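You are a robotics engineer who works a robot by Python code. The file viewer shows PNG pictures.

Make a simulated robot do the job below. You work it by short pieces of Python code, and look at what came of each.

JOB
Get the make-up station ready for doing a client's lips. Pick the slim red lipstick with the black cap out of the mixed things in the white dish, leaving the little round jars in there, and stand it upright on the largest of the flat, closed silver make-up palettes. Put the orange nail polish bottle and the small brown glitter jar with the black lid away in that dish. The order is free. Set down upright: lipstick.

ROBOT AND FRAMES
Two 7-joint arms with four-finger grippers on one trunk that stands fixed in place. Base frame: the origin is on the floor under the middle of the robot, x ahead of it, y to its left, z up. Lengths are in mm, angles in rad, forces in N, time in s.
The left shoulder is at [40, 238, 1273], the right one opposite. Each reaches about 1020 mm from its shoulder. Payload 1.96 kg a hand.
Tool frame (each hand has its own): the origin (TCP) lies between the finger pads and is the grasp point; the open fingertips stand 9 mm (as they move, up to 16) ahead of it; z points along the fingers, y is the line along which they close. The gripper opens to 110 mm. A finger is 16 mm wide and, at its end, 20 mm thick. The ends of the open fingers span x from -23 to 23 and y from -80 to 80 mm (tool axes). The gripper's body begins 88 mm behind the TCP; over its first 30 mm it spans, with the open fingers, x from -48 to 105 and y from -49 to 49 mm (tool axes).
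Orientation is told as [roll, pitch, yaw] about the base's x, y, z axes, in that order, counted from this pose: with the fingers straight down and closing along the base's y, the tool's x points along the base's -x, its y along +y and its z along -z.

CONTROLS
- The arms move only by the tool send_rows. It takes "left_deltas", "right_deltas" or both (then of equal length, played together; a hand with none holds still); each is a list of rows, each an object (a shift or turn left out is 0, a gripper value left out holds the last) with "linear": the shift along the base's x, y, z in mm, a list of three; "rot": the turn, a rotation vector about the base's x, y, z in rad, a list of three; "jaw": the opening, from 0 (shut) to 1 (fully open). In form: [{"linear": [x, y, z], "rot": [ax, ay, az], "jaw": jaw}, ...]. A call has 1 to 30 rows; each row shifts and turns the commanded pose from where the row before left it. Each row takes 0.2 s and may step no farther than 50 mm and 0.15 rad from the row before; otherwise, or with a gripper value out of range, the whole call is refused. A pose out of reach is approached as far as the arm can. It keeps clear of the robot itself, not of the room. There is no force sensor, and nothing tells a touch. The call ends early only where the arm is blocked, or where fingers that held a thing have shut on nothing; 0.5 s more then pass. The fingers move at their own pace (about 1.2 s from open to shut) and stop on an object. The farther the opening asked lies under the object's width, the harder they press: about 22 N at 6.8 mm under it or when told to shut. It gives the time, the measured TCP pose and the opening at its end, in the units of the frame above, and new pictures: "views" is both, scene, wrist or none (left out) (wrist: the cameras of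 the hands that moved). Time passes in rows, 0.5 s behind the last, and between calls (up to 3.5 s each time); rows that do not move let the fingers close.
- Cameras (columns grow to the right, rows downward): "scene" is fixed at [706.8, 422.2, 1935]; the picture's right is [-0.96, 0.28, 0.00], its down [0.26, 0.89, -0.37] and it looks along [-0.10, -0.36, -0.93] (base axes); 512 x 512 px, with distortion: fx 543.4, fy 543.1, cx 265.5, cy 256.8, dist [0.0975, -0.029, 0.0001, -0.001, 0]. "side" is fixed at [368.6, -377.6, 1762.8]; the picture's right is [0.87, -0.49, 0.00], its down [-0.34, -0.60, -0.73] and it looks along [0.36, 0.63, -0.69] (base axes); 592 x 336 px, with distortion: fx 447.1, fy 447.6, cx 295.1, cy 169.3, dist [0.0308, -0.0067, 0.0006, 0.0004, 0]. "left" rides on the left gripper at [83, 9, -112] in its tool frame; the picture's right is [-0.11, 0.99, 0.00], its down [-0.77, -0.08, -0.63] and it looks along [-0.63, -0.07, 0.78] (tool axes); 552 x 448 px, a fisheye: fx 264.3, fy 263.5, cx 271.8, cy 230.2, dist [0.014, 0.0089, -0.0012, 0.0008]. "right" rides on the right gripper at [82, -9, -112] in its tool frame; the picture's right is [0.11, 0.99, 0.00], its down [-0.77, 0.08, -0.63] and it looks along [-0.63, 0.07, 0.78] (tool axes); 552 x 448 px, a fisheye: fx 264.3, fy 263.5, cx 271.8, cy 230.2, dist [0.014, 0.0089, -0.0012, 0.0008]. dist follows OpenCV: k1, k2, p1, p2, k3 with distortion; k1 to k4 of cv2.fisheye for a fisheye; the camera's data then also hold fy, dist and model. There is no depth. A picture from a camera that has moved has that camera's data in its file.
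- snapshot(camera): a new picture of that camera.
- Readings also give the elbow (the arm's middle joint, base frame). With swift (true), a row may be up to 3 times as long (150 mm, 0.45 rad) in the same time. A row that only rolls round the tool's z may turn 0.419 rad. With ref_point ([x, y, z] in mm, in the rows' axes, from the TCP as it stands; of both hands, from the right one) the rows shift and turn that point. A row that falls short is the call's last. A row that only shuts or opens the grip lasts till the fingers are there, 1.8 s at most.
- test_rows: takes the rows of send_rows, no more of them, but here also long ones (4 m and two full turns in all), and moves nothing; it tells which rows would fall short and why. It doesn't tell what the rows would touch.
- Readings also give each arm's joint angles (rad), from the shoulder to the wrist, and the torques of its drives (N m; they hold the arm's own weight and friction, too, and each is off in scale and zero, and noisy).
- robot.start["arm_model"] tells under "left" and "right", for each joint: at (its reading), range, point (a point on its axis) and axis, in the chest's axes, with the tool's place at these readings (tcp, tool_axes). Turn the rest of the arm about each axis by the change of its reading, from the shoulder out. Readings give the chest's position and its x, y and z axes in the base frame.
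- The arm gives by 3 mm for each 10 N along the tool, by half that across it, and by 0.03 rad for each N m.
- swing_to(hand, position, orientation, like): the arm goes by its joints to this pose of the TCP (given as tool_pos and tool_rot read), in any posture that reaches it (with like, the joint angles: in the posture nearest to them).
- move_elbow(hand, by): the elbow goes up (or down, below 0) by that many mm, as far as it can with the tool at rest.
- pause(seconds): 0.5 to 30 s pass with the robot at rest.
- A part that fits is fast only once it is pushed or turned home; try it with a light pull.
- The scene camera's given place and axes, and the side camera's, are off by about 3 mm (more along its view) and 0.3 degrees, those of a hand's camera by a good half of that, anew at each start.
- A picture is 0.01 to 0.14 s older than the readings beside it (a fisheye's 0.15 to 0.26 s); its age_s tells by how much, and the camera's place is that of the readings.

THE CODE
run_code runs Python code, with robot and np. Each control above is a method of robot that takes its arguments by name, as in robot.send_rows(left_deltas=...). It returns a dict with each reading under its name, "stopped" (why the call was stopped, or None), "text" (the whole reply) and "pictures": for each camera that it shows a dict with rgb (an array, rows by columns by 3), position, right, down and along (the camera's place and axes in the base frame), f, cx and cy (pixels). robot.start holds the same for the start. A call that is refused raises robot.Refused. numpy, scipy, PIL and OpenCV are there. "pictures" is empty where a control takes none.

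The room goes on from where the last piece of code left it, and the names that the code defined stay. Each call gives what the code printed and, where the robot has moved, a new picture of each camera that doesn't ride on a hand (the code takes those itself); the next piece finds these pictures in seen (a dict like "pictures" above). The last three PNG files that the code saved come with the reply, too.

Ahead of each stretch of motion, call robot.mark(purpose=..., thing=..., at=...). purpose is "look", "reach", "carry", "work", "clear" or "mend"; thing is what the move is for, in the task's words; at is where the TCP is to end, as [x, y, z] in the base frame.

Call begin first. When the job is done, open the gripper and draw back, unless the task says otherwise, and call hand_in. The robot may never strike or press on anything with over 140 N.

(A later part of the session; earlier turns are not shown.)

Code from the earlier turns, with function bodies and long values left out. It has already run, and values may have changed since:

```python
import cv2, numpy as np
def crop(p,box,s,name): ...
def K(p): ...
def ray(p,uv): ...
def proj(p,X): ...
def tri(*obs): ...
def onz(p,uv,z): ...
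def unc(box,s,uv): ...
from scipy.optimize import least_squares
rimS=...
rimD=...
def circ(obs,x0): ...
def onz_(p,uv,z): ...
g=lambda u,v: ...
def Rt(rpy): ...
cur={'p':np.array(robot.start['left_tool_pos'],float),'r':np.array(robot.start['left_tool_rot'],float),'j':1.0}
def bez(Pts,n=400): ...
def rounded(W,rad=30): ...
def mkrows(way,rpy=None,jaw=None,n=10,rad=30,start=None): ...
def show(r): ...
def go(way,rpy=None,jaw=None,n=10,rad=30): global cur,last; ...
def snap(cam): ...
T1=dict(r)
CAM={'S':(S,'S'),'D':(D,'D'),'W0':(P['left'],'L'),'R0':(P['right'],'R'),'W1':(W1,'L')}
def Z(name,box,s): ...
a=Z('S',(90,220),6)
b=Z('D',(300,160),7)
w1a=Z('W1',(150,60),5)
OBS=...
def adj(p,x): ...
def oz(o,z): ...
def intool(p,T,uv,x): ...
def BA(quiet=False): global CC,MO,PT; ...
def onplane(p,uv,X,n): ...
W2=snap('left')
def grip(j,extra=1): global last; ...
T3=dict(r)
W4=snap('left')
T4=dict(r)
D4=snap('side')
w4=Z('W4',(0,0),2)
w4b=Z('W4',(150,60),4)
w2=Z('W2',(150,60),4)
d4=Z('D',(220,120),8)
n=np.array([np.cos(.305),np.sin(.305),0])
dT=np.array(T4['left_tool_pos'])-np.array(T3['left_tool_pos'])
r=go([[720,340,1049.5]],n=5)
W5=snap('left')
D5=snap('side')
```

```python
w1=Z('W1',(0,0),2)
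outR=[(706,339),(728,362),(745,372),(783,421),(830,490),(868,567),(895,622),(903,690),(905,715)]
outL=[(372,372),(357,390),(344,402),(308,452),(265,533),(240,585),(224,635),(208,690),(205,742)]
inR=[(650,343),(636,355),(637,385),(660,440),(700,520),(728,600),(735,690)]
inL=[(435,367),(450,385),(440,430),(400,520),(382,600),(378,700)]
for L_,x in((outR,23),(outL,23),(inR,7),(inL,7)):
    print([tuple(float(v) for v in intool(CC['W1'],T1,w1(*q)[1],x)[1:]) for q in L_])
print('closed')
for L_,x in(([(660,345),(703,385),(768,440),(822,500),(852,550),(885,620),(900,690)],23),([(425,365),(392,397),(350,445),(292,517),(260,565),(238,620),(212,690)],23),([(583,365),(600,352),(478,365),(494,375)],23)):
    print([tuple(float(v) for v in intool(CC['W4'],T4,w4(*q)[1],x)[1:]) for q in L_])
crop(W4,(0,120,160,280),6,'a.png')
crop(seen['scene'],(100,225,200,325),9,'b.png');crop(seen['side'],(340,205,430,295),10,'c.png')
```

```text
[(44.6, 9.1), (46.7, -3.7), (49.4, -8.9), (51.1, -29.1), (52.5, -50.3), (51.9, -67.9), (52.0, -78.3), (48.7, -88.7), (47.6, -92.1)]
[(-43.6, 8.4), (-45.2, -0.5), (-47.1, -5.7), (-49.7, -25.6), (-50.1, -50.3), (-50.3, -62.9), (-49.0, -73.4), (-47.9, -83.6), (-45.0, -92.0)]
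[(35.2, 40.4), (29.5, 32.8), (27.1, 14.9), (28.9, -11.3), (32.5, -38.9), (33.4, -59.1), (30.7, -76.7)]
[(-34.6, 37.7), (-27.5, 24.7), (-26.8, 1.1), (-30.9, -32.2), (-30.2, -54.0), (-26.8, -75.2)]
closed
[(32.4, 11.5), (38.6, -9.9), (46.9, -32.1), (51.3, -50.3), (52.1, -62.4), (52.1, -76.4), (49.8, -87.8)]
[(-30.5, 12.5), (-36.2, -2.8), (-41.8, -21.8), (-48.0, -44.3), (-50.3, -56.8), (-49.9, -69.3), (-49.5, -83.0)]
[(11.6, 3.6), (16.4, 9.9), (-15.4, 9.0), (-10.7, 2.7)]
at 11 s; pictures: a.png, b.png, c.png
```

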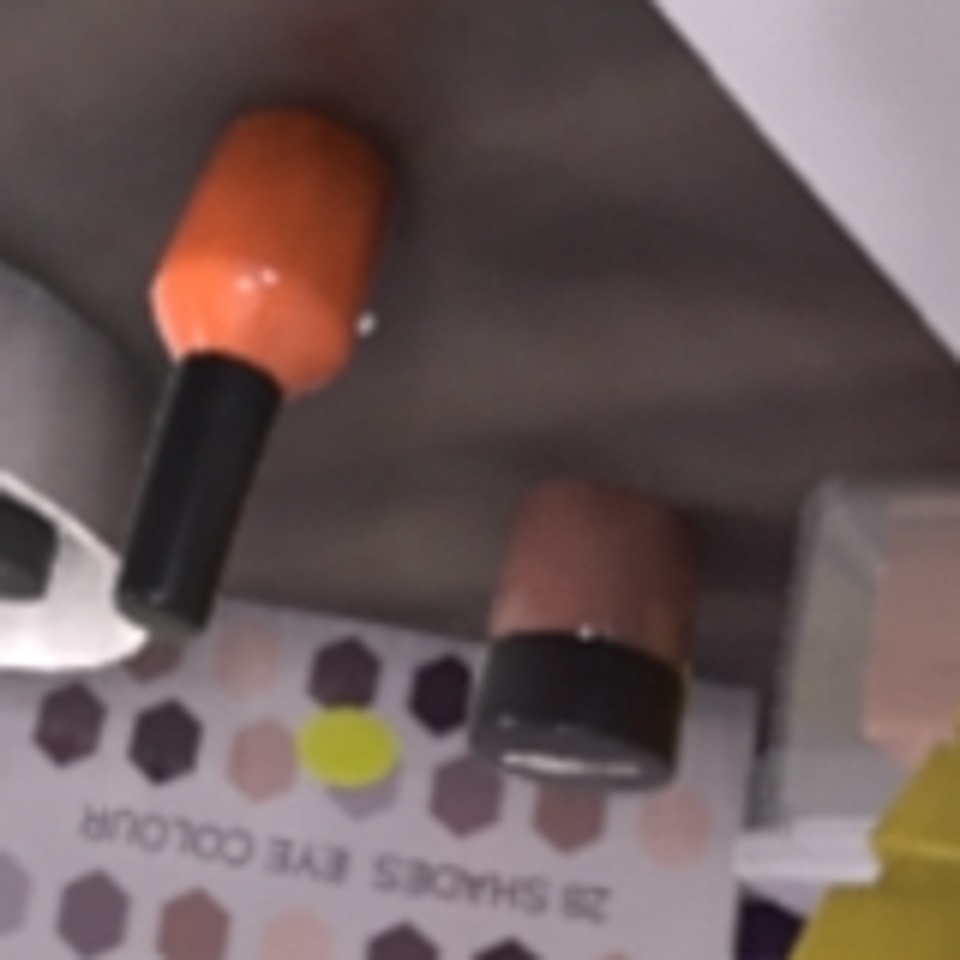

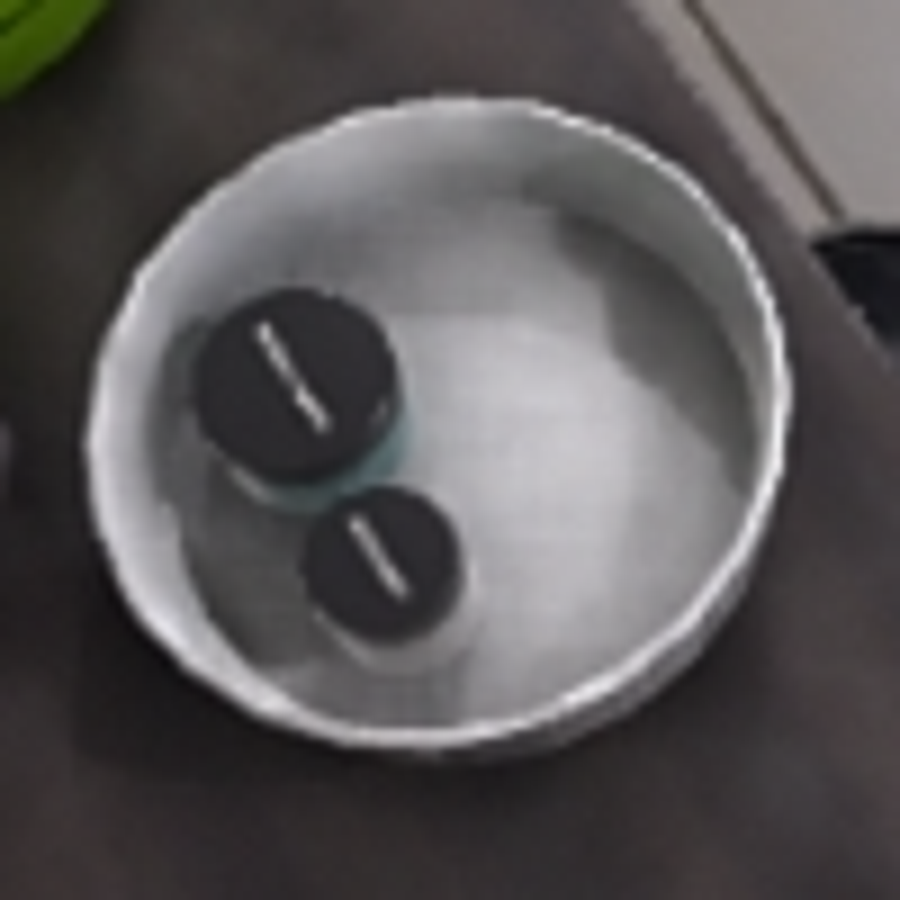

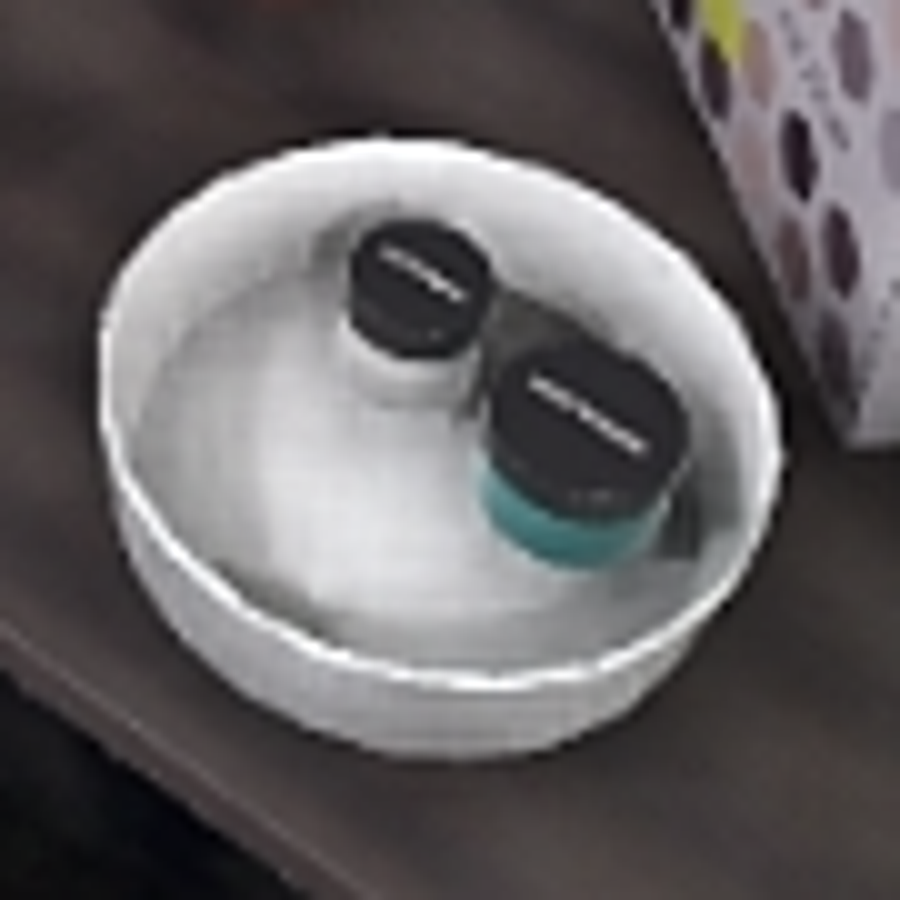

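```python
s5=Z('S',(100,225),9);d5=Z('D',(340,205),10);w4a=Z('W4',(0,120),6)
rim=circ([(CC['S'],a(*p)[1]) for p in rimS]+[(CC['D'],b(*p)[1]) for p in rimD]+[(CC['W1'],w1a(*p)[1]) for p in [(47,420),(130,272),(370,166),(520,163),(660,190),(850,310),(897,440),(500,692)]],[810,30,1020,65]);print(rim)
DC=rim[0][:2]
print('floor r',[np.linalg.norm(oz(o,986)[:2]-DC).round(1) for o in [d5(143,400),d5(180,320),d5(260,270),s5(560,212),s5(680,275),s5(745,380),s5(182,550),s5(250,665),w2(5,400),w2(60,490),w2(718,380),w2(640,510)]])
print('glit d',np.linalg.norm(oz(a(120,825),1029)-oz(a(275,820),1029)),np.linalg.norm(oz(b(428,170),1029)-oz(b(556,178),1029)))
for nm,qs in(('glit',[(472,740),(676,775),(484,655),(687,680),(560,632),(497,590),(692,610)]),('pol',[(178,365),(282,390),(118,595),(207,620),(152,295),(352,345),(225,125),(392,175)])):
    n=PT[nm]-CC['W4']['position'];n[2]=0;n/=np.linalg.norm(n);t=np.array([-n[1],n[0],0])
    print(nm,[(round(float((X-PT[nm])@t),1),float(X[2])) for X in [onplane(CC['W4'],w4a(*q)[1],PT[nm],n) for q in qs]])
A19=np.array([(27,-55),(22,-30),(15,-10),(9.7,4),(15.5,11),(31.5,15.5),(37.5,-6),(44.3,-27),(50,-47),(51,-60),(49,-88)])
A48=np.array([(31,-55),(31,-30),(27,-10),(24,5),(29,12),(44,13),(48,-7),(50.4,-27),(51.3,-47),(51,-60),(49,-88)])
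def cloud(w):
    A=A19+(A48-A19)*(w-19.3)/28.7
    B=np.vstack([np.linspace(A[i],A[i+1],6) for i in range(len(A)-1)])
    return np.array([(x,s*y,z) for x in(-23,-15,-7,7,15,23) for s in(1,-1) for y,z in B])
def dcyl(X,c,r,top):
    dr=np.linalg.norm(X[:,:2]-c[:2],axis=1)-r;dz=X[:,2]-top
    return np.where((dr>0)&(dz>0),np.hypot(dr,dz),np.maximum(dr,dz)).min()
def ddish(X):
    r=np.linalg.norm(X[:,:2]-DC,axis=1);z=X[:,2]
    return np.where(z>1016.5,np.hypot(r-68.5,z-1016.5)-1.5,59+8*(z-986)/30.5-r).min()
def dbox(X):
    t=(PT['b2']-PT['b1']);t[2]=0;t/=np.linalg.norm(t);n=np.array([-t[1],t[0],0]);Y=X-PT['b1']
    d=np.stack([-Y@t,-Y@n,Y[:,2]],1);return np.where(d.max(1)>0,np.linalg.norm(np.maximum(d,0),axis=1),d.max(1)).min()
G=PT['glit']
for roll in(0,.1,.15,.2):
  for pitch in (-.33,-.4):
    print(roll,pitch,[round(float(dbox(cloud(48)@Rt([roll,pitch,yaw]).T+[G[0]-1.5,G[1],1024])),1) for yaw in(0,.06,.115,.17,.25,.4)])
```

```text
(array([ 805.2,   24. , 1016. ,   69. ]), np.float64(2.0))
floor r [np.float64(59.4), np.float64(62.4), np.float64(62.4), np.float64(58.3), np.float64(58.4), np.float64(58.4), np.float64(59.9), np.float64(59.8), np.float64(61.6), np.float64(65.2), np.float64(59.5), np.float64(66.2)]
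glit d 42.475993219699994 41.91288584671784
glit [(-20.9, 1029.1), (20.7, 1028.5), (-21.8, 1012.1), (20.1, 1008.8), (-7.5, 1004.3), (-21.9, 998.5), (18.6, 994.0)]
pol [(-8.0, 1016.4), (7.3, 1014.5), (-6.2, 1048.9), (6.5, 1048.5), (-15.2, 1008.3), (15.1, 1004.3), (-15.3, 979.5), (11.8, 976.0)]
0 -0.33 [-2.9, -2.0, -1.4, -1.2, -2.0, -2.7]
0 -0.4 [-3.1, -2.4, -1.3, -1.1, -1.8, -2.2]
0.1 -0.33 [-0.6, 0.8, 1.7, 1.0, -0.0, -1.1]
0.1 -0.4 [-0.5, 0.7, 1.7, 1.1, 0.2, -1.1]
0.15 -0.33 [0.7, 1.8, 2.6, 1.7, 0.7, -1.3]
0.15 -0.4 [0.7, 1.8, 2.6, 1.8, 0.8, -1.2]
0.2 -0.33 [1.0, 2.4, 3.3, 2.1, 0.6, -1.3]
0.2 -0.4 [1.0, 2.4, 3.3, 2.1, 0.7, -1.2]
at 11 s; pictures: none, as the robot has not moved
```

```python
from scipy.optimize import differential_evolution
C48=cloud(48);C26=cloud(25)
def terms(x):
    g=np.r_[x[0:2]];p=np.r_[x[3:5]]
    Rg=Rt([.15,-.33,x[2]]);Xg=C48@Rg.T+[g[0]-1.5,g[1],1031]
    Rp=Rt([0,x[6],x[5]]);Xp=(C26-[15,0,4])@Rp.T+[p[0],p[1],1044]
    nn=np.linalg.norm
    return dict(gw=59-nn(g-DC)-21,gt=nn(g-PT['teal'][:2])-41.3,gs=nn(g-PT['small'][:2])-37,gp=nn(g-p)-36.3,pw=59-nn(p-DC)-14.5,pt=nn(p-PT['teal'][:2])-35.5,ps=nn(p-PT['small'][:2])-31.3,
      fgd=ddish(Xg),fgt=dcyl(Xg,PT['teal'],20.3,1012),fgs=dcyl(Xg,PT['small'],16,1014.5),fpd=ddish(Xp),fpg=dcyl(Xp,g,21,1036.5))
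for gb,pb in(((25,60),(-20,20)),((-15,20),(30,70))):
    s=differential_evolution(lambda x:-min(terms(x).values())-.003*sum(min(v,12) for v in terms(x).values()),[(765,805),gb,(-.7,.6),(760,810),pb,(-.7,.6),(-.5,-.25)],seed=1,maxiter=150,tol=1e-4)
    print(s.x.round(2),{k:round(float(v),1) for k,v in terms(s.x).items()})
st=cur;rows=[]
for p,r_ in [([712,338,1110],[0,-.52,.305]),([858,158,1085],[.15,-.33,.115]),([876,168,1024],[.15,-.33,.115])]:
    rr,st=mkrows([p],r_,None,1,start=st);rows+=rr
print(robot.test_rows(left_deltas=rows)['text'])
for pit in(-.33,-.36,-.4): print(np.linalg.norm(np.array([876,168,1024])-228*Rt([.15,pit,.115])[:,2]-[40,238,1273]))
```

```text
[ 7.8683e+02  2.7880e+01 -1.6000e-01  7.9614e+02 -1.3400e+01 -7.0000e-01
 -4.9000e-01] {'gw': 19.2, 'gt': 9.0, 'gs': 6.0, 'gp': 6.0, 'pw': 6.0, 'pt': 6.0, 'ps': 38.6, 'fgd': 6.0, 'fgt': 12.7, 'fgs': 14.3, 'fpd': 12.6, 'fpg': 9.0}
[ 7.8695e+02  1.1170e+01  6.0000e-01  7.8927e+02  6.1270e+01  6.0000e-01
 -5.0000e-01] {'gw': 15.7, 'gt': 4.4, 'gs': 16.8, 'gp': 13.9, 'pw': 4.0, 'pt': 34.1, 'ps': 4.0, 'fgd': 4.0, 'fgt': 5.5, 'fgs': 25.2, 'fpd': 13.4, 'fpg': 4.0}
every row is in reach
776.3261424389283
770.2937737473
762.3937131034244
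at 11 s; pictures: scene, side
```

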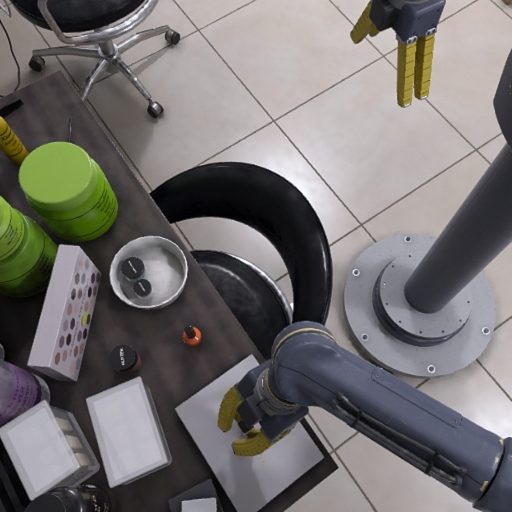

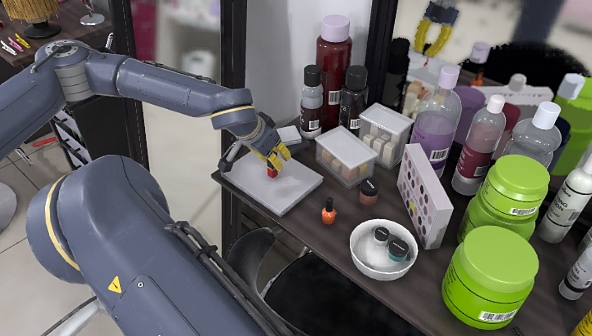

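```python
robot.mark(purpose='clear',thing='red lipstick',at=[718,339,1110])
r=grip(0.42,0)
W6=snap('left');crop(W6,(150,60,400,280),3,'b.png')
if r['left_grip_width']>42:
    robot.mark(purpose='reach',thing='small brown glitter jar with the black lid',at=[876,167.5,1024])
    r=go([[716,339,1135],[850,170,1125],[868,163,1072]],[.15,-.33,.115],n=14,rad=35)
    W7=snap('left');T7=dict(r);crop(W7,(0,0,552,448),2,'a.png');crop(W7,(170,80,410,290),5,'c.png')
    print(proj(adj(W7,MO['L']),[PT['glit'],PT['b1']]))
```

```text
{'stopped': None, 'clock': 12.2, 'left_tool_pos': [720.8, 340.2, 1049.5], 'left_tool_rot': [0.002, -0.518, 0.306], 'left_grip_width': 47.7, 'left_elbow': [363.6, 543.1, 1281.4], 'left_joint angles': [1.616, 0.826, -1.709, 1.682, -2.491, 1.522, -2.325], 'left_joint torques': [29.18, -1.03, 13.06, 0.81, -0.38, -0.22, -0.16]}
{'stopped': None, 'clock': 15.4, 'left_tool_pos': [870.6, 162.9, 1070.3], 'left_tool_rot': [0.149, -0.334, 0.115], 'left_grip_width': 47.7, 'left_elbow': [483.5, 256.8, 1297.4], 'left_joint angles': [1.632, 0.112, -1.747, 0.614, -2.192, 1.604, -2.941], 'left_joint torques': [39.87, 0.06, 7.51, -0.93, -0.26, -0.26, -0.18]}
[[268.81104807 177.29872234]
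 [358.90681642 169.83458601]]
at 15 s; pictures: scene, side, b.png, a.png, c.png
```

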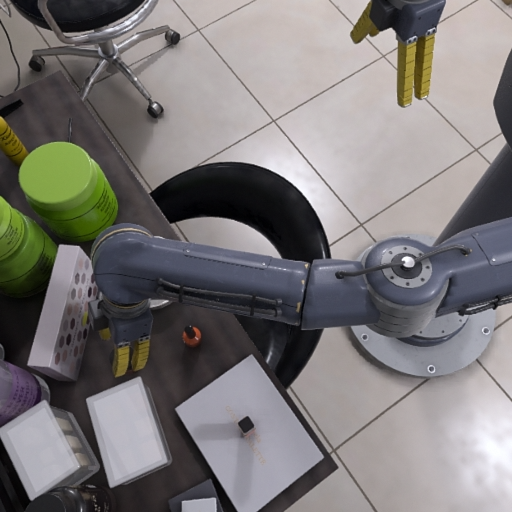

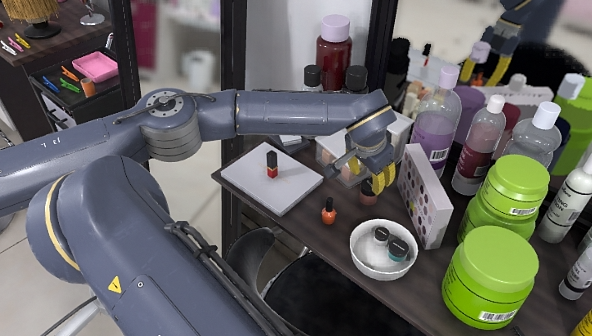

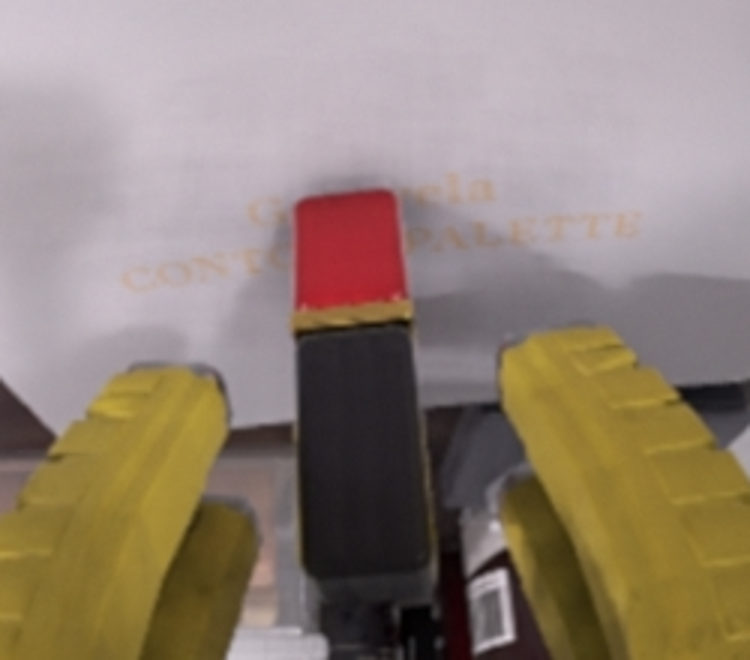

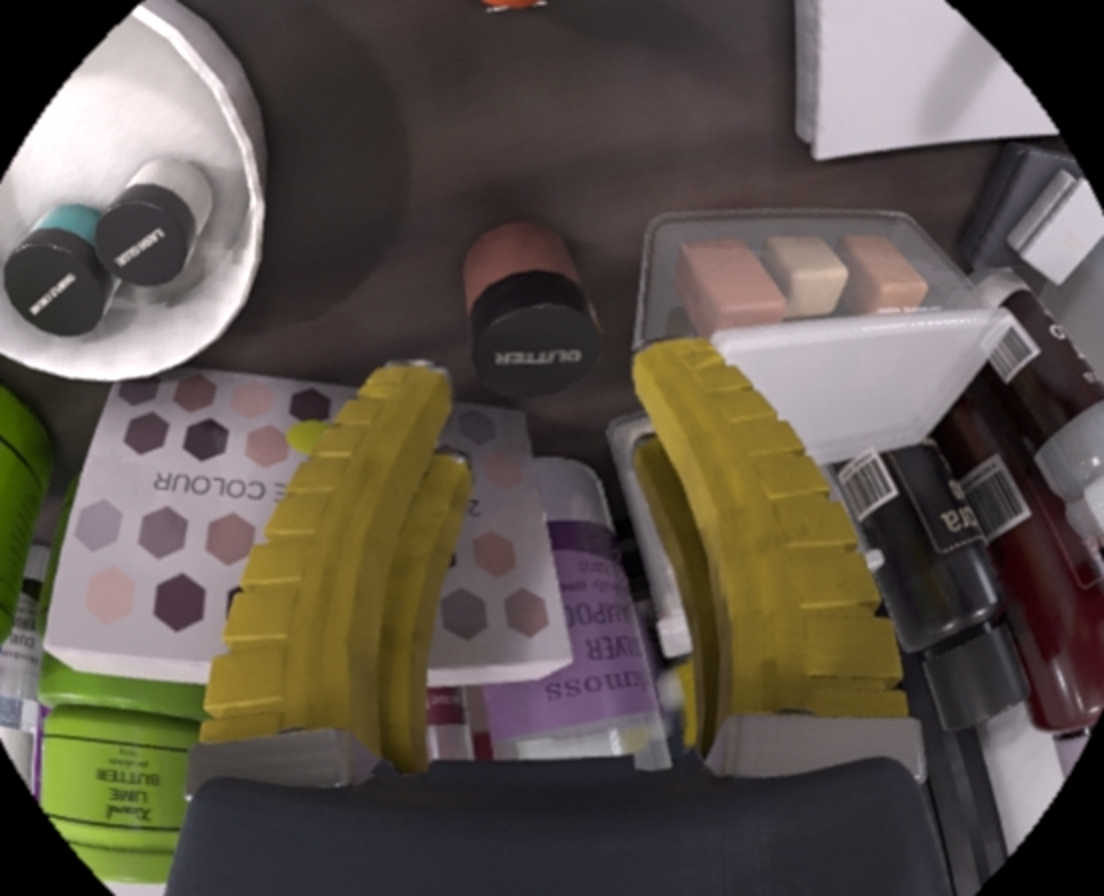

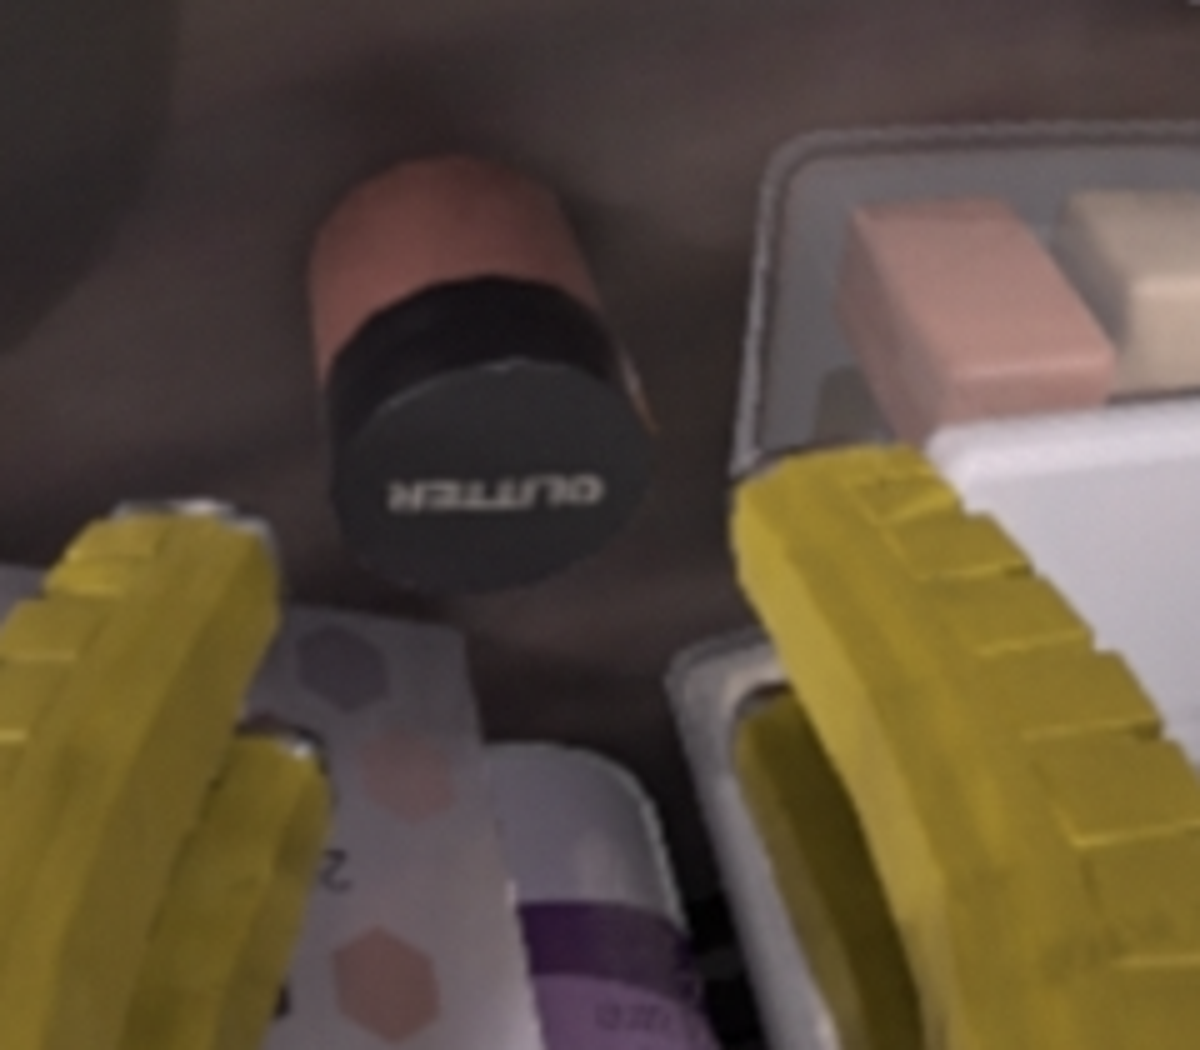

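```python
C7=adj(W7,MO['L']);w7=lambda u,v:unc((170,80),5,(u,v))
E=np.array([onz(C7,w7(*q),1029)[:2] for q in [(333,490),(385,402),(505,359),(610,388),(650,460),(610,545),(480,593),(370,565)]])
s=least_squares(lambda x:np.linalg.norm(E-x[:2],axis=1)-x[2],[877,168,21]);print(s.x)
GC=(s.x[:2]+PT['glit'][:2])/2
cur['p']=cur['p']+np.array([2,0,-1.2])
tg=[GC[0]-1.3,GC[1]-1.6,1024]
rows,_=mkrows([[tg[0]-3,tg[1]-1,1040],tg],n=7,rad=15);t=robot.test_rows(left_deltas=rows)['text'];print(t,tg)
if 'every row' in t:
    r=go([[tg[0]-3,tg[1]-1,1040],tg],n=7,rad=15)
    W8=snap('left');T8=dict(r);crop(W8,(170,80,410,290),5,'c.png');crop(snap('scene'),(80,310,170,400),9,'a.png')
```

```text
[877.21449888 168.49037468  21.40520752]
every row is in reach [np.float64(875.8868650912502), np.float64(166.970411459234), 1024]
{'stopped': None, 'clock': 17.1, 'left_tool_pos': [874.7, 167.3, 1025.9], 'left_tool_rot': [0.149, -0.336, 0.115], 'left_grip_width': 47.7, 'left_elbow': [482.7, 248.1, 1265.0], 'left_joint angles': [1.569, 0.096, -1.745, 0.564, -2.19, 1.532, -2.927], 'left_joint torques': [38.13, -0.31, 6.72, -0.16, -0.3, -0.22, -0.16]}
at 17 s; pictures: scene, side, c.png, a.png
```

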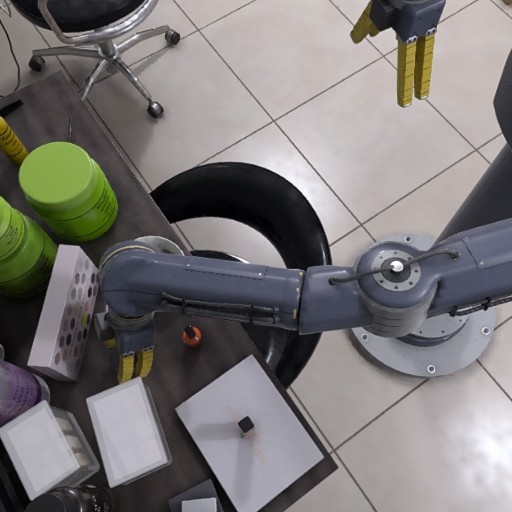

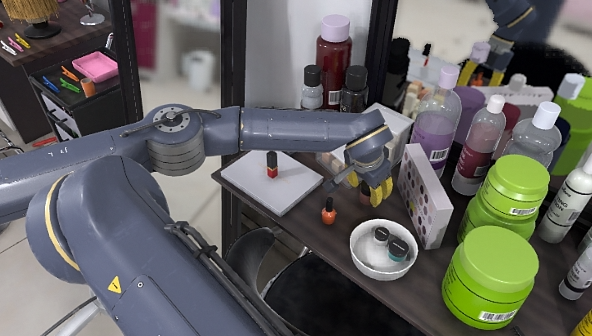

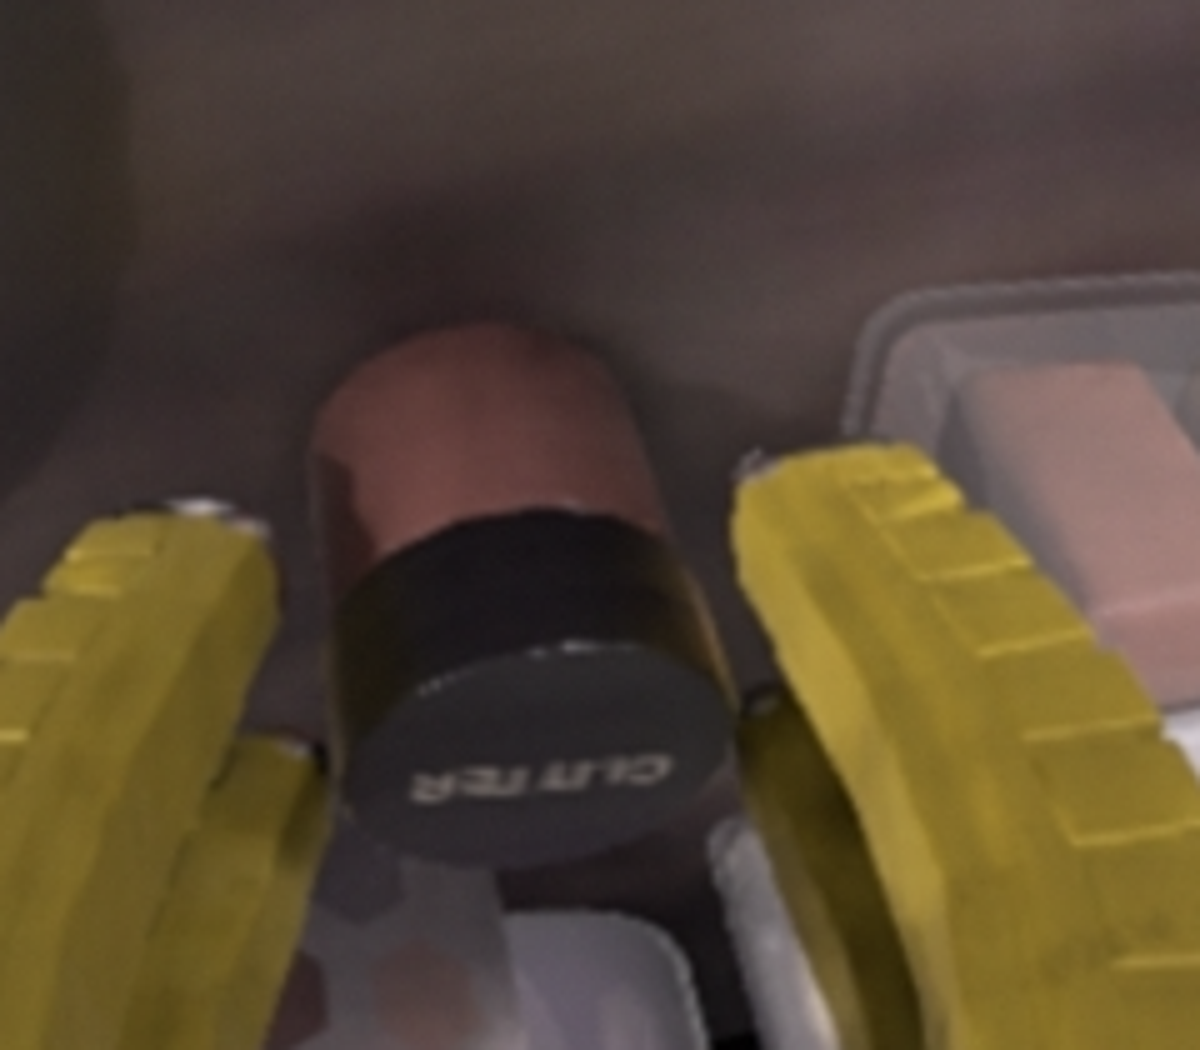

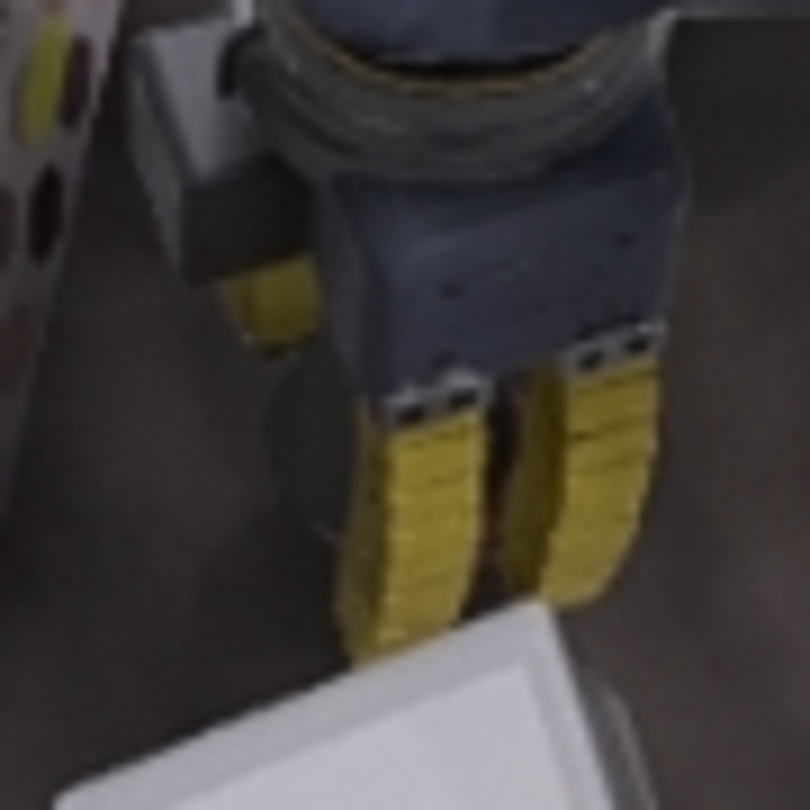

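```python
C8=adj(W8,MO['L']);print(proj(C8,[[GC[0],GC[1],1029]]),w7(535,757))
r=robot.send_rows(left_deltas=[{'linear':[1,0,-2],'jaw':0.42},{'jaw':0.29}]);show(r);cur['j']=.29
cur['p']=cur['p']+np.array([1,0,-2])+np.array([-1,0,1.3])
W9=snap('left');T9=dict(r);crop(W9,(170,80,410,290),5,'c.png')
```

```text
[[277.28550851 228.92155379]] (276.6, 231.0)
{'stopped': None, 'clock': 18.3, 'left_tool_pos': [875.8, 167.1, 1023.9], 'left_tool_rot': [0.149, -0.325, 0.114], 'left_grip_width': 36.7, 'left_elbow': [484.6, 241.2, 1264.4], 'left_joint angles': [1.564, 0.079, -1.745, 0.522, -2.183, 1.534, -2.957], 'left_joint torques': [39.37, -0.17, 6.96, -0.56, -0.16, -0.19, -0.1]}
at 18 s; pictures: scene, side, c.png
```

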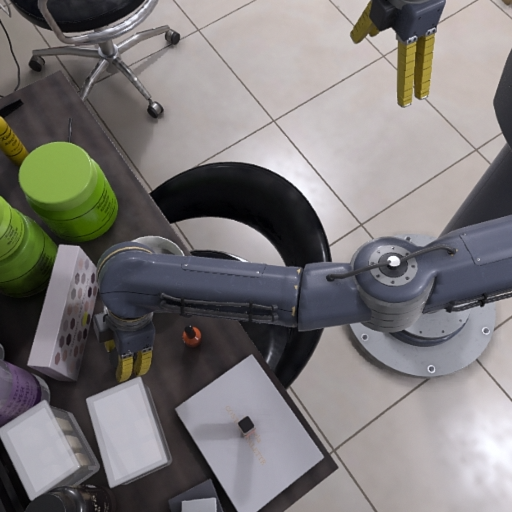

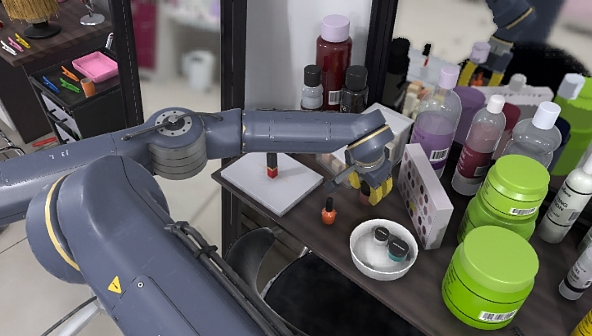

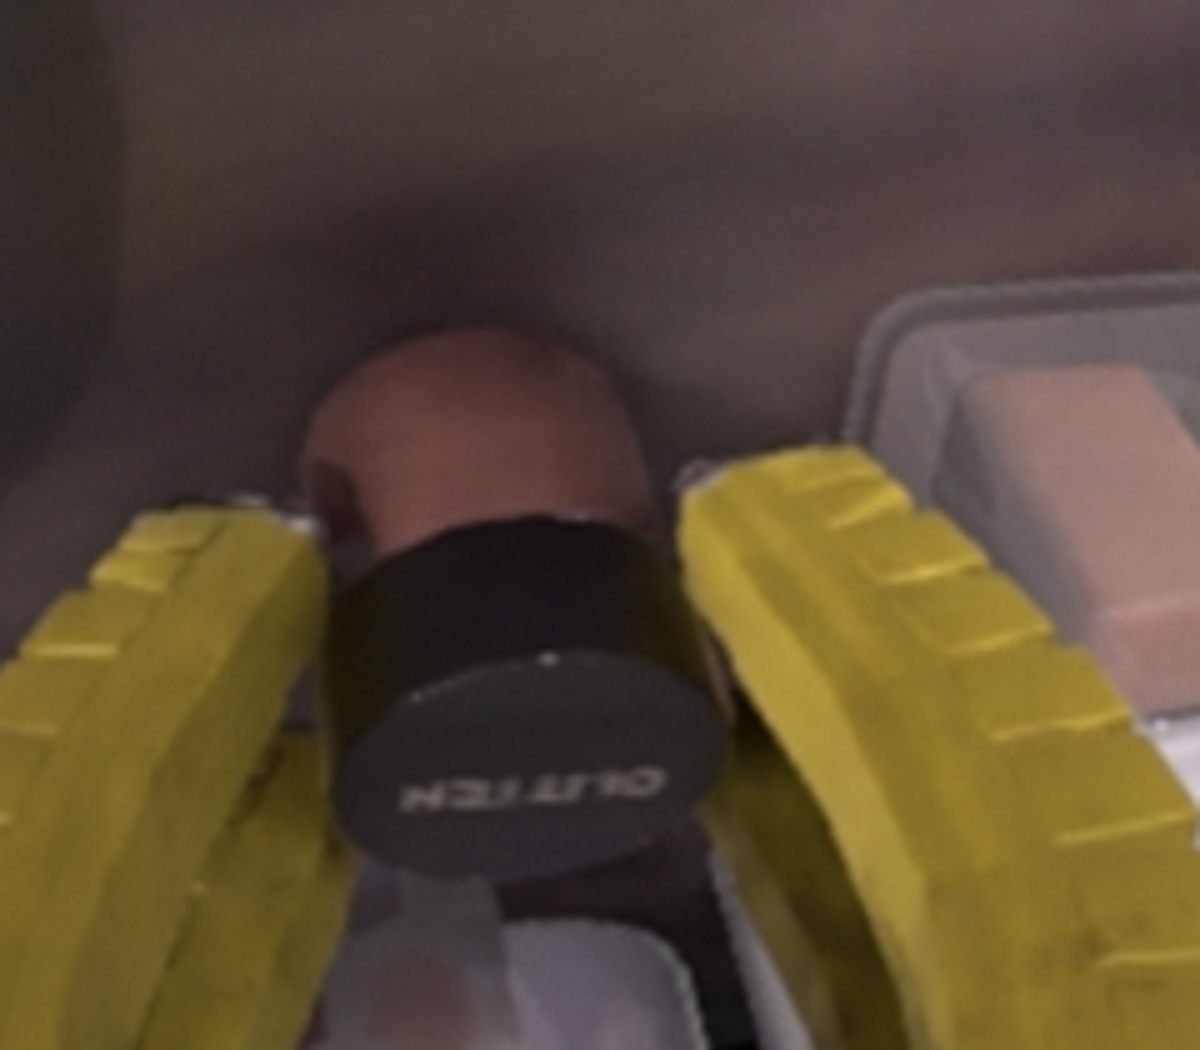

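```python
C48=cloud(46)
for ymin in(-.5,-.3,-.1):
    s=differential_evolution(lambda x:-min(terms(x).values())-.003*sum(min(v,12) for v in terms(x).values()),[(765,805),(20,60),(-.3,.3),(760,810),(-20,20),(ymin,.6),(-.5,-.25)],seed=1,maxiter=120,tol=1e-4)
    print([round(float(v),2) for v in s.x],{k:round(float(v),1) for k,v in terms(s.x).items()})
for yw in(-.3,-.5):
    st=cur;rows=[]
    for p,r_ in [([868,158,1085],[.15,-.33,.115]),([786,28,1085],[.15,-.33,-.15]),([786,28,1031],[.15,-.33,-.15]),([772,158,1045],[0,-.45,-.15]),([808,-18,1100],[0,-.45,yw]),([808,-18,1052],[0,-.45,yw])]:
        rr,st=mkrows([p],r_,None,1,start=st);rows+=rr
    print(robot.test_rows(left_deltas=rows)['text'])
```

```text
[786.89, 34.52, -0.29, 772.36, -1.74, 0.6, -0.5] {'gw': 16.9, 'gt': 12.1, 'gs': 2.8, 'gp': 2.8, 'pw': 2.8, 'pt': 25.2, 'ps': 41.9, 'fgd': 2.8, 'fgt': 14.4, 'fgs': 13.2, 'fpd': 16.7, 'fpg': 2.8}
[786.86, 34.6, -0.3, 772.25, -1.62, 0.6, -0.5] {'gw': 16.8, 'gt': 12.2, 'gs': 2.8, 'gp': 2.8, 'pw': 2.8, 'pt': 25.3, 'ps': 41.9, 'fgd': 2.8, 'fgt': 14.6, 'fgs': 13.1, 'fpd': 16.8, 'fpg': 2.8}
[786.88, 34.59, -0.3, 772.33, -1.66, 0.6, -0.5] {'gw': 16.8, 'gt': 12.2, 'gs': 2.7, 'gp': 2.8, 'pw': 2.8, 'pt': 25.2, 'ps': 41.9, 'fgd': 2.8, 'fgt': 14.5, 'fgs': 13.2, 'fpd': 16.8, 'fpg': 2.7}
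every row is in reach
every row is in reach
at 18 s; pictures: scene, side
```

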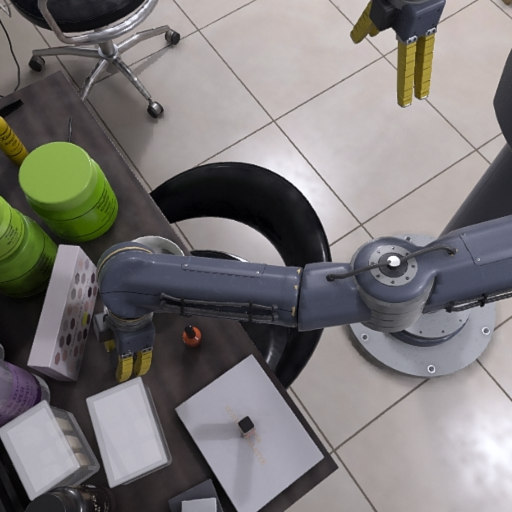

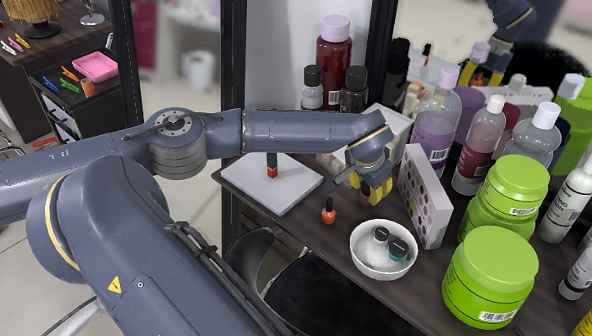

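```python
print({k:round(float(v),1) for k,v in terms([785.5,29.5,-.15,795,-12.5,0,-.3]).items()})
for roll in(0,.15):
  for pit in(-.25,-.35,-.5):
    print(roll,pit,[round(float(dcyl((C26-[15,0,4])@Rt([roll,pit,yw]).T+[795,-12.5,1045],np.array([785.5,29.5]),21.2,1036.3)),1) for yw in(-.6,-.45,-.3,-.15,0)],
      [round(float(np.linalg.norm(np.array([795,-12.5,1045])+Rt([roll,pit,yw])@[-15,0,-232]-[40,238,1273]))) for yw in(-.45,-.15)])
```

```text
{'gw': 17.5, 'gt': 10.9, 'gs': 6.3, 'gp': 6.8, 'pw': 6.6, 'pt': 6.6, 'ps': 38.2, 'fgd': 4.5, 'fgt': 13.0, 'fgs': 14.5, 'fpd': 13.5, 'fpg': -5.4}
0 -0.25 [4.9, 0.2, -3.9, -3.9, -3.9] [753, 753]
0 -0.35 [5.8, 0.5, -3.1, -4.4, -4.4] [731, 731]
0 -0.5 [6.1, 1.9, -1.2, -4.8, -4.8] [699, 699]
0.15 -0.25 [4.2, 1.1, 1.1, 1.1, 1.1] [750, 761]
0.15 -0.35 [4.8, 0.5, 0.5, 0.5, 0.5] [727, 739]
0.15 -0.5 [5.9, 1.3, -0.2, -0.2, -0.2] [696, 708]
at 18 s; pictures: none, as the robot has not moved
```

```python
robot.mark(purpose='carry',thing='glitter jar, into the white dish',at=[784,29,1031])
r=go([[864,156,1100],[784,29,1100],[784,29,1056]],[.15,-.328,-.15],n=14,rad=35)
W10=snap('left');T10=dict(r);crop(W10,(0,0,552,448),2,'a.png');crop(W10,(170,80,410,290),5,'c.png');crop(snap('side'),(330,190,430,290),8,'b.png')
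```

```text
{'stopped': None, 'clock': 21.5, 'left_tool_pos': [783.9, 27.9, 1056.1], 'left_tool_rot': [0.151, -0.323, -0.146], 'left_grip_width': 36.0, 'left_elbow': [479.5, 266.4, 1297.7], 'left_joint angles': [1.637, 0.136, -1.721, 1.1, -2.285, 1.641, -2.751], 'left_joint torques': [37.81, 0.1, 11.01, -0.14, -0.3, -0.2, -0.18]}
at 21 s; pictures: scene, side, a.png, c.png, b.png
```

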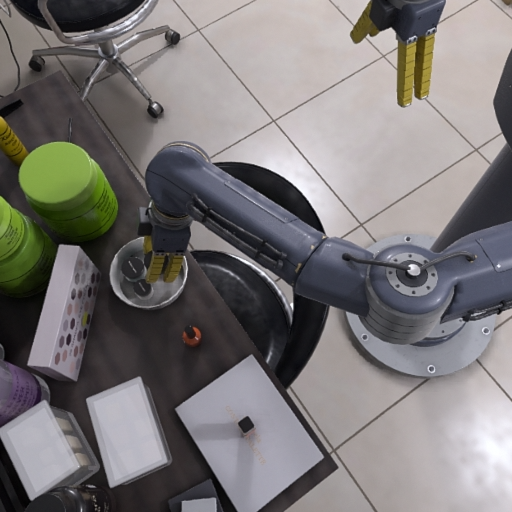

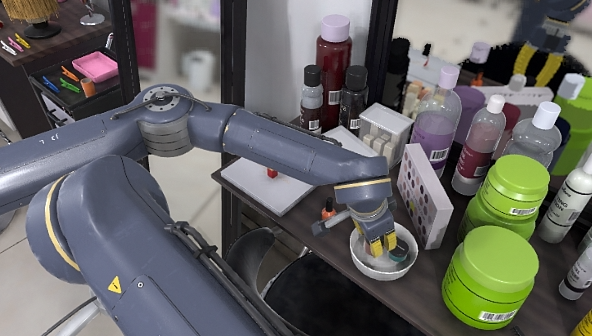

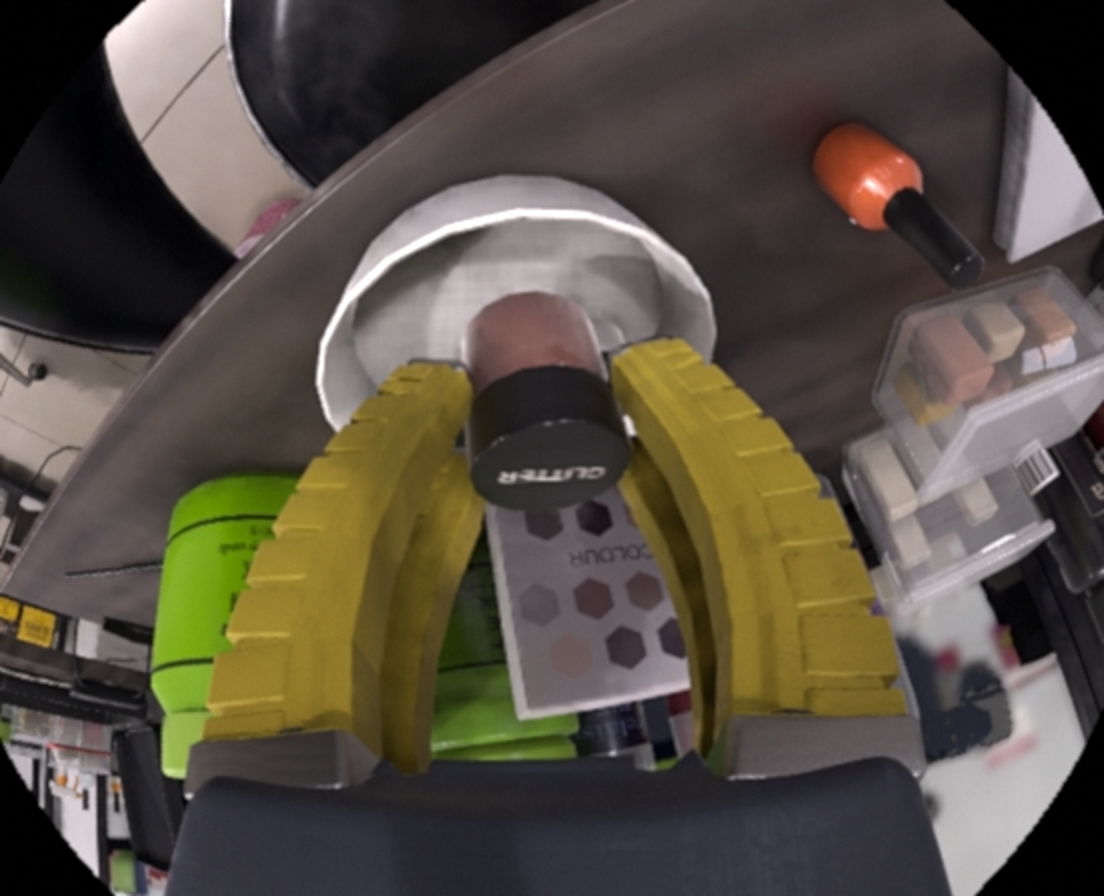

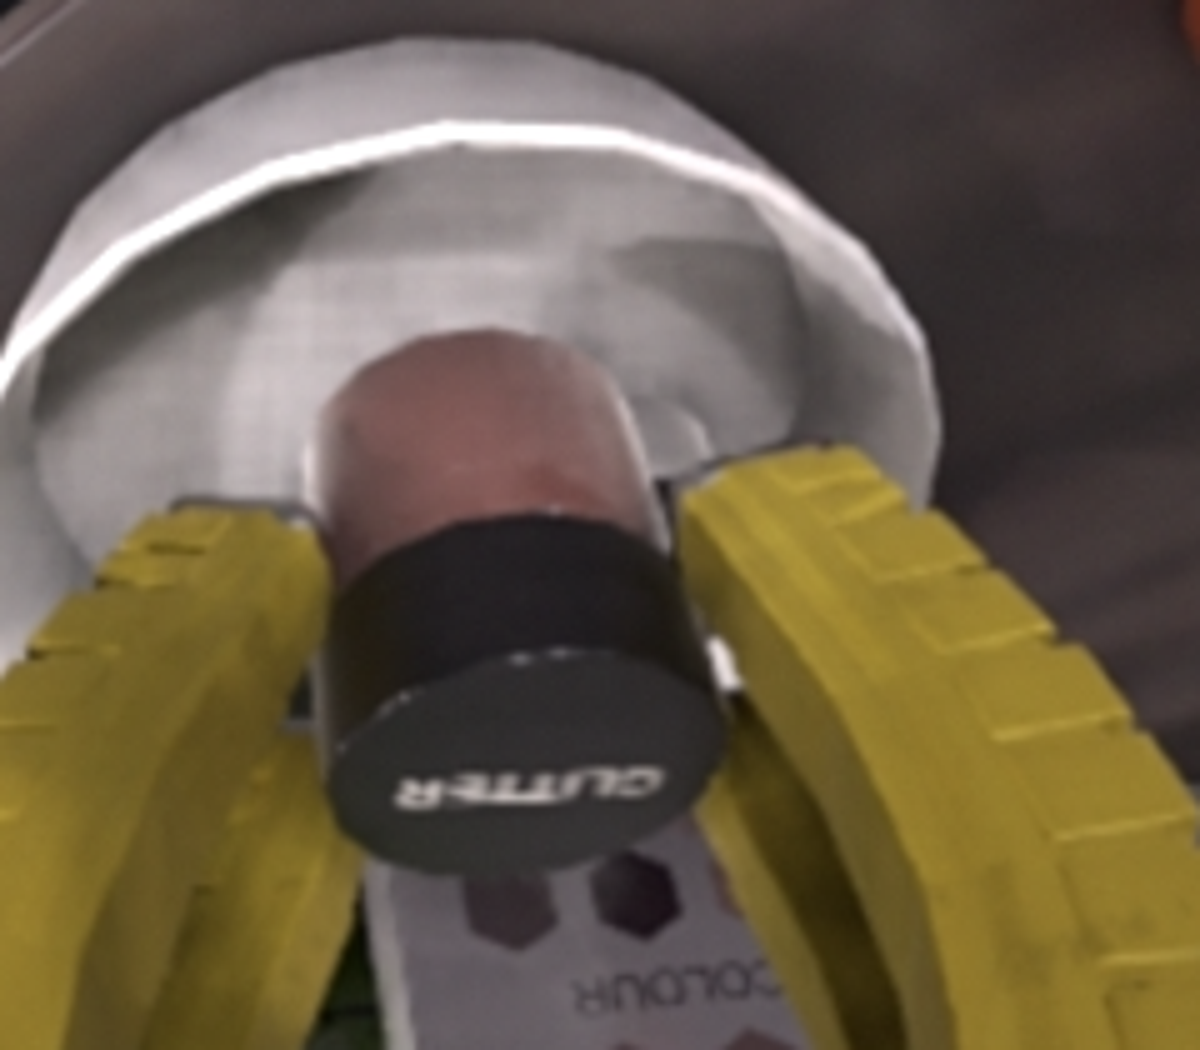

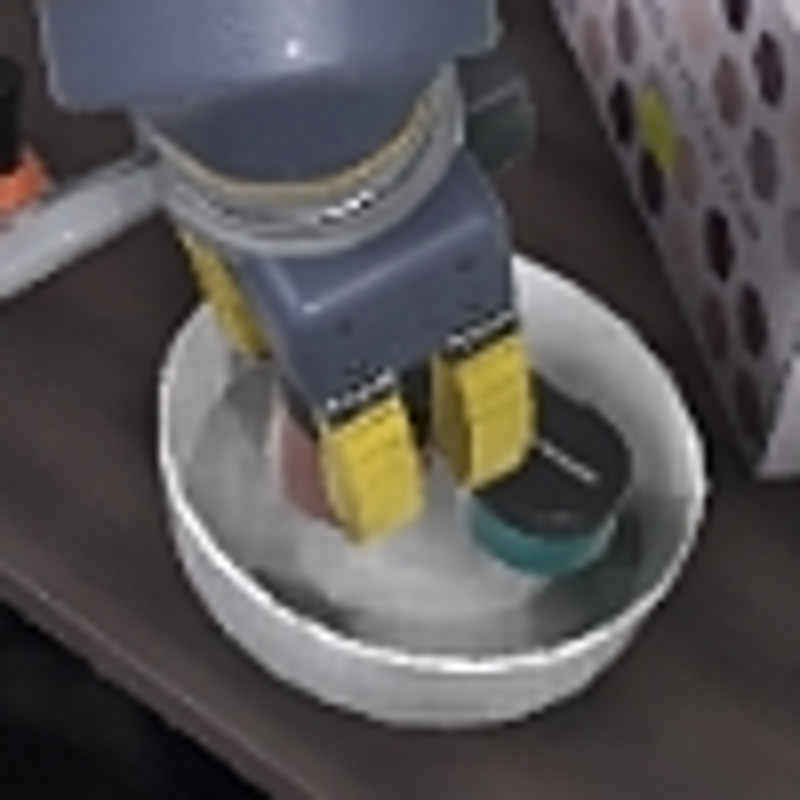

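```python
cur['p']=cur['p']+np.array([0,-.8,0])
r=go([[784,29,1030.2]],n=6)
W11=snap('left');T11=dict(r);crop(W11,(170,80,410,290),5,'c.png');crop(snap('side'),(330,190,430,290),8,'b.png')
C11=adj(W11,MO['L']);print(onz(C11,w7(480,328),986),onz(adj(W9,MO['L']),w7(480,328),979.1)-np.array(T9['left_tool_pos']))
```

```text
{'stopped': None, 'clock': 23.0, 'left_tool_pos': [784.1, 29.3, 1030.6], 'left_tool_rot': [0.151, -0.323, -0.146], 'left_grip_width': 36.0, 'left_elbow': [483.9, 265.4, 1282.1], 'left_joint angles': [1.604, 0.136, -1.73, 1.098, -2.295, 1.607, -2.726], 'left_joint torques': [37.27, 0.16, 10.72, 0.07, -0.31, -0.17, -0.1]}
[768.3  36.7 986. ] [-18.1   3.6 -44.8]
at 23 s; pictures: scene, side, c.png, b.png
```

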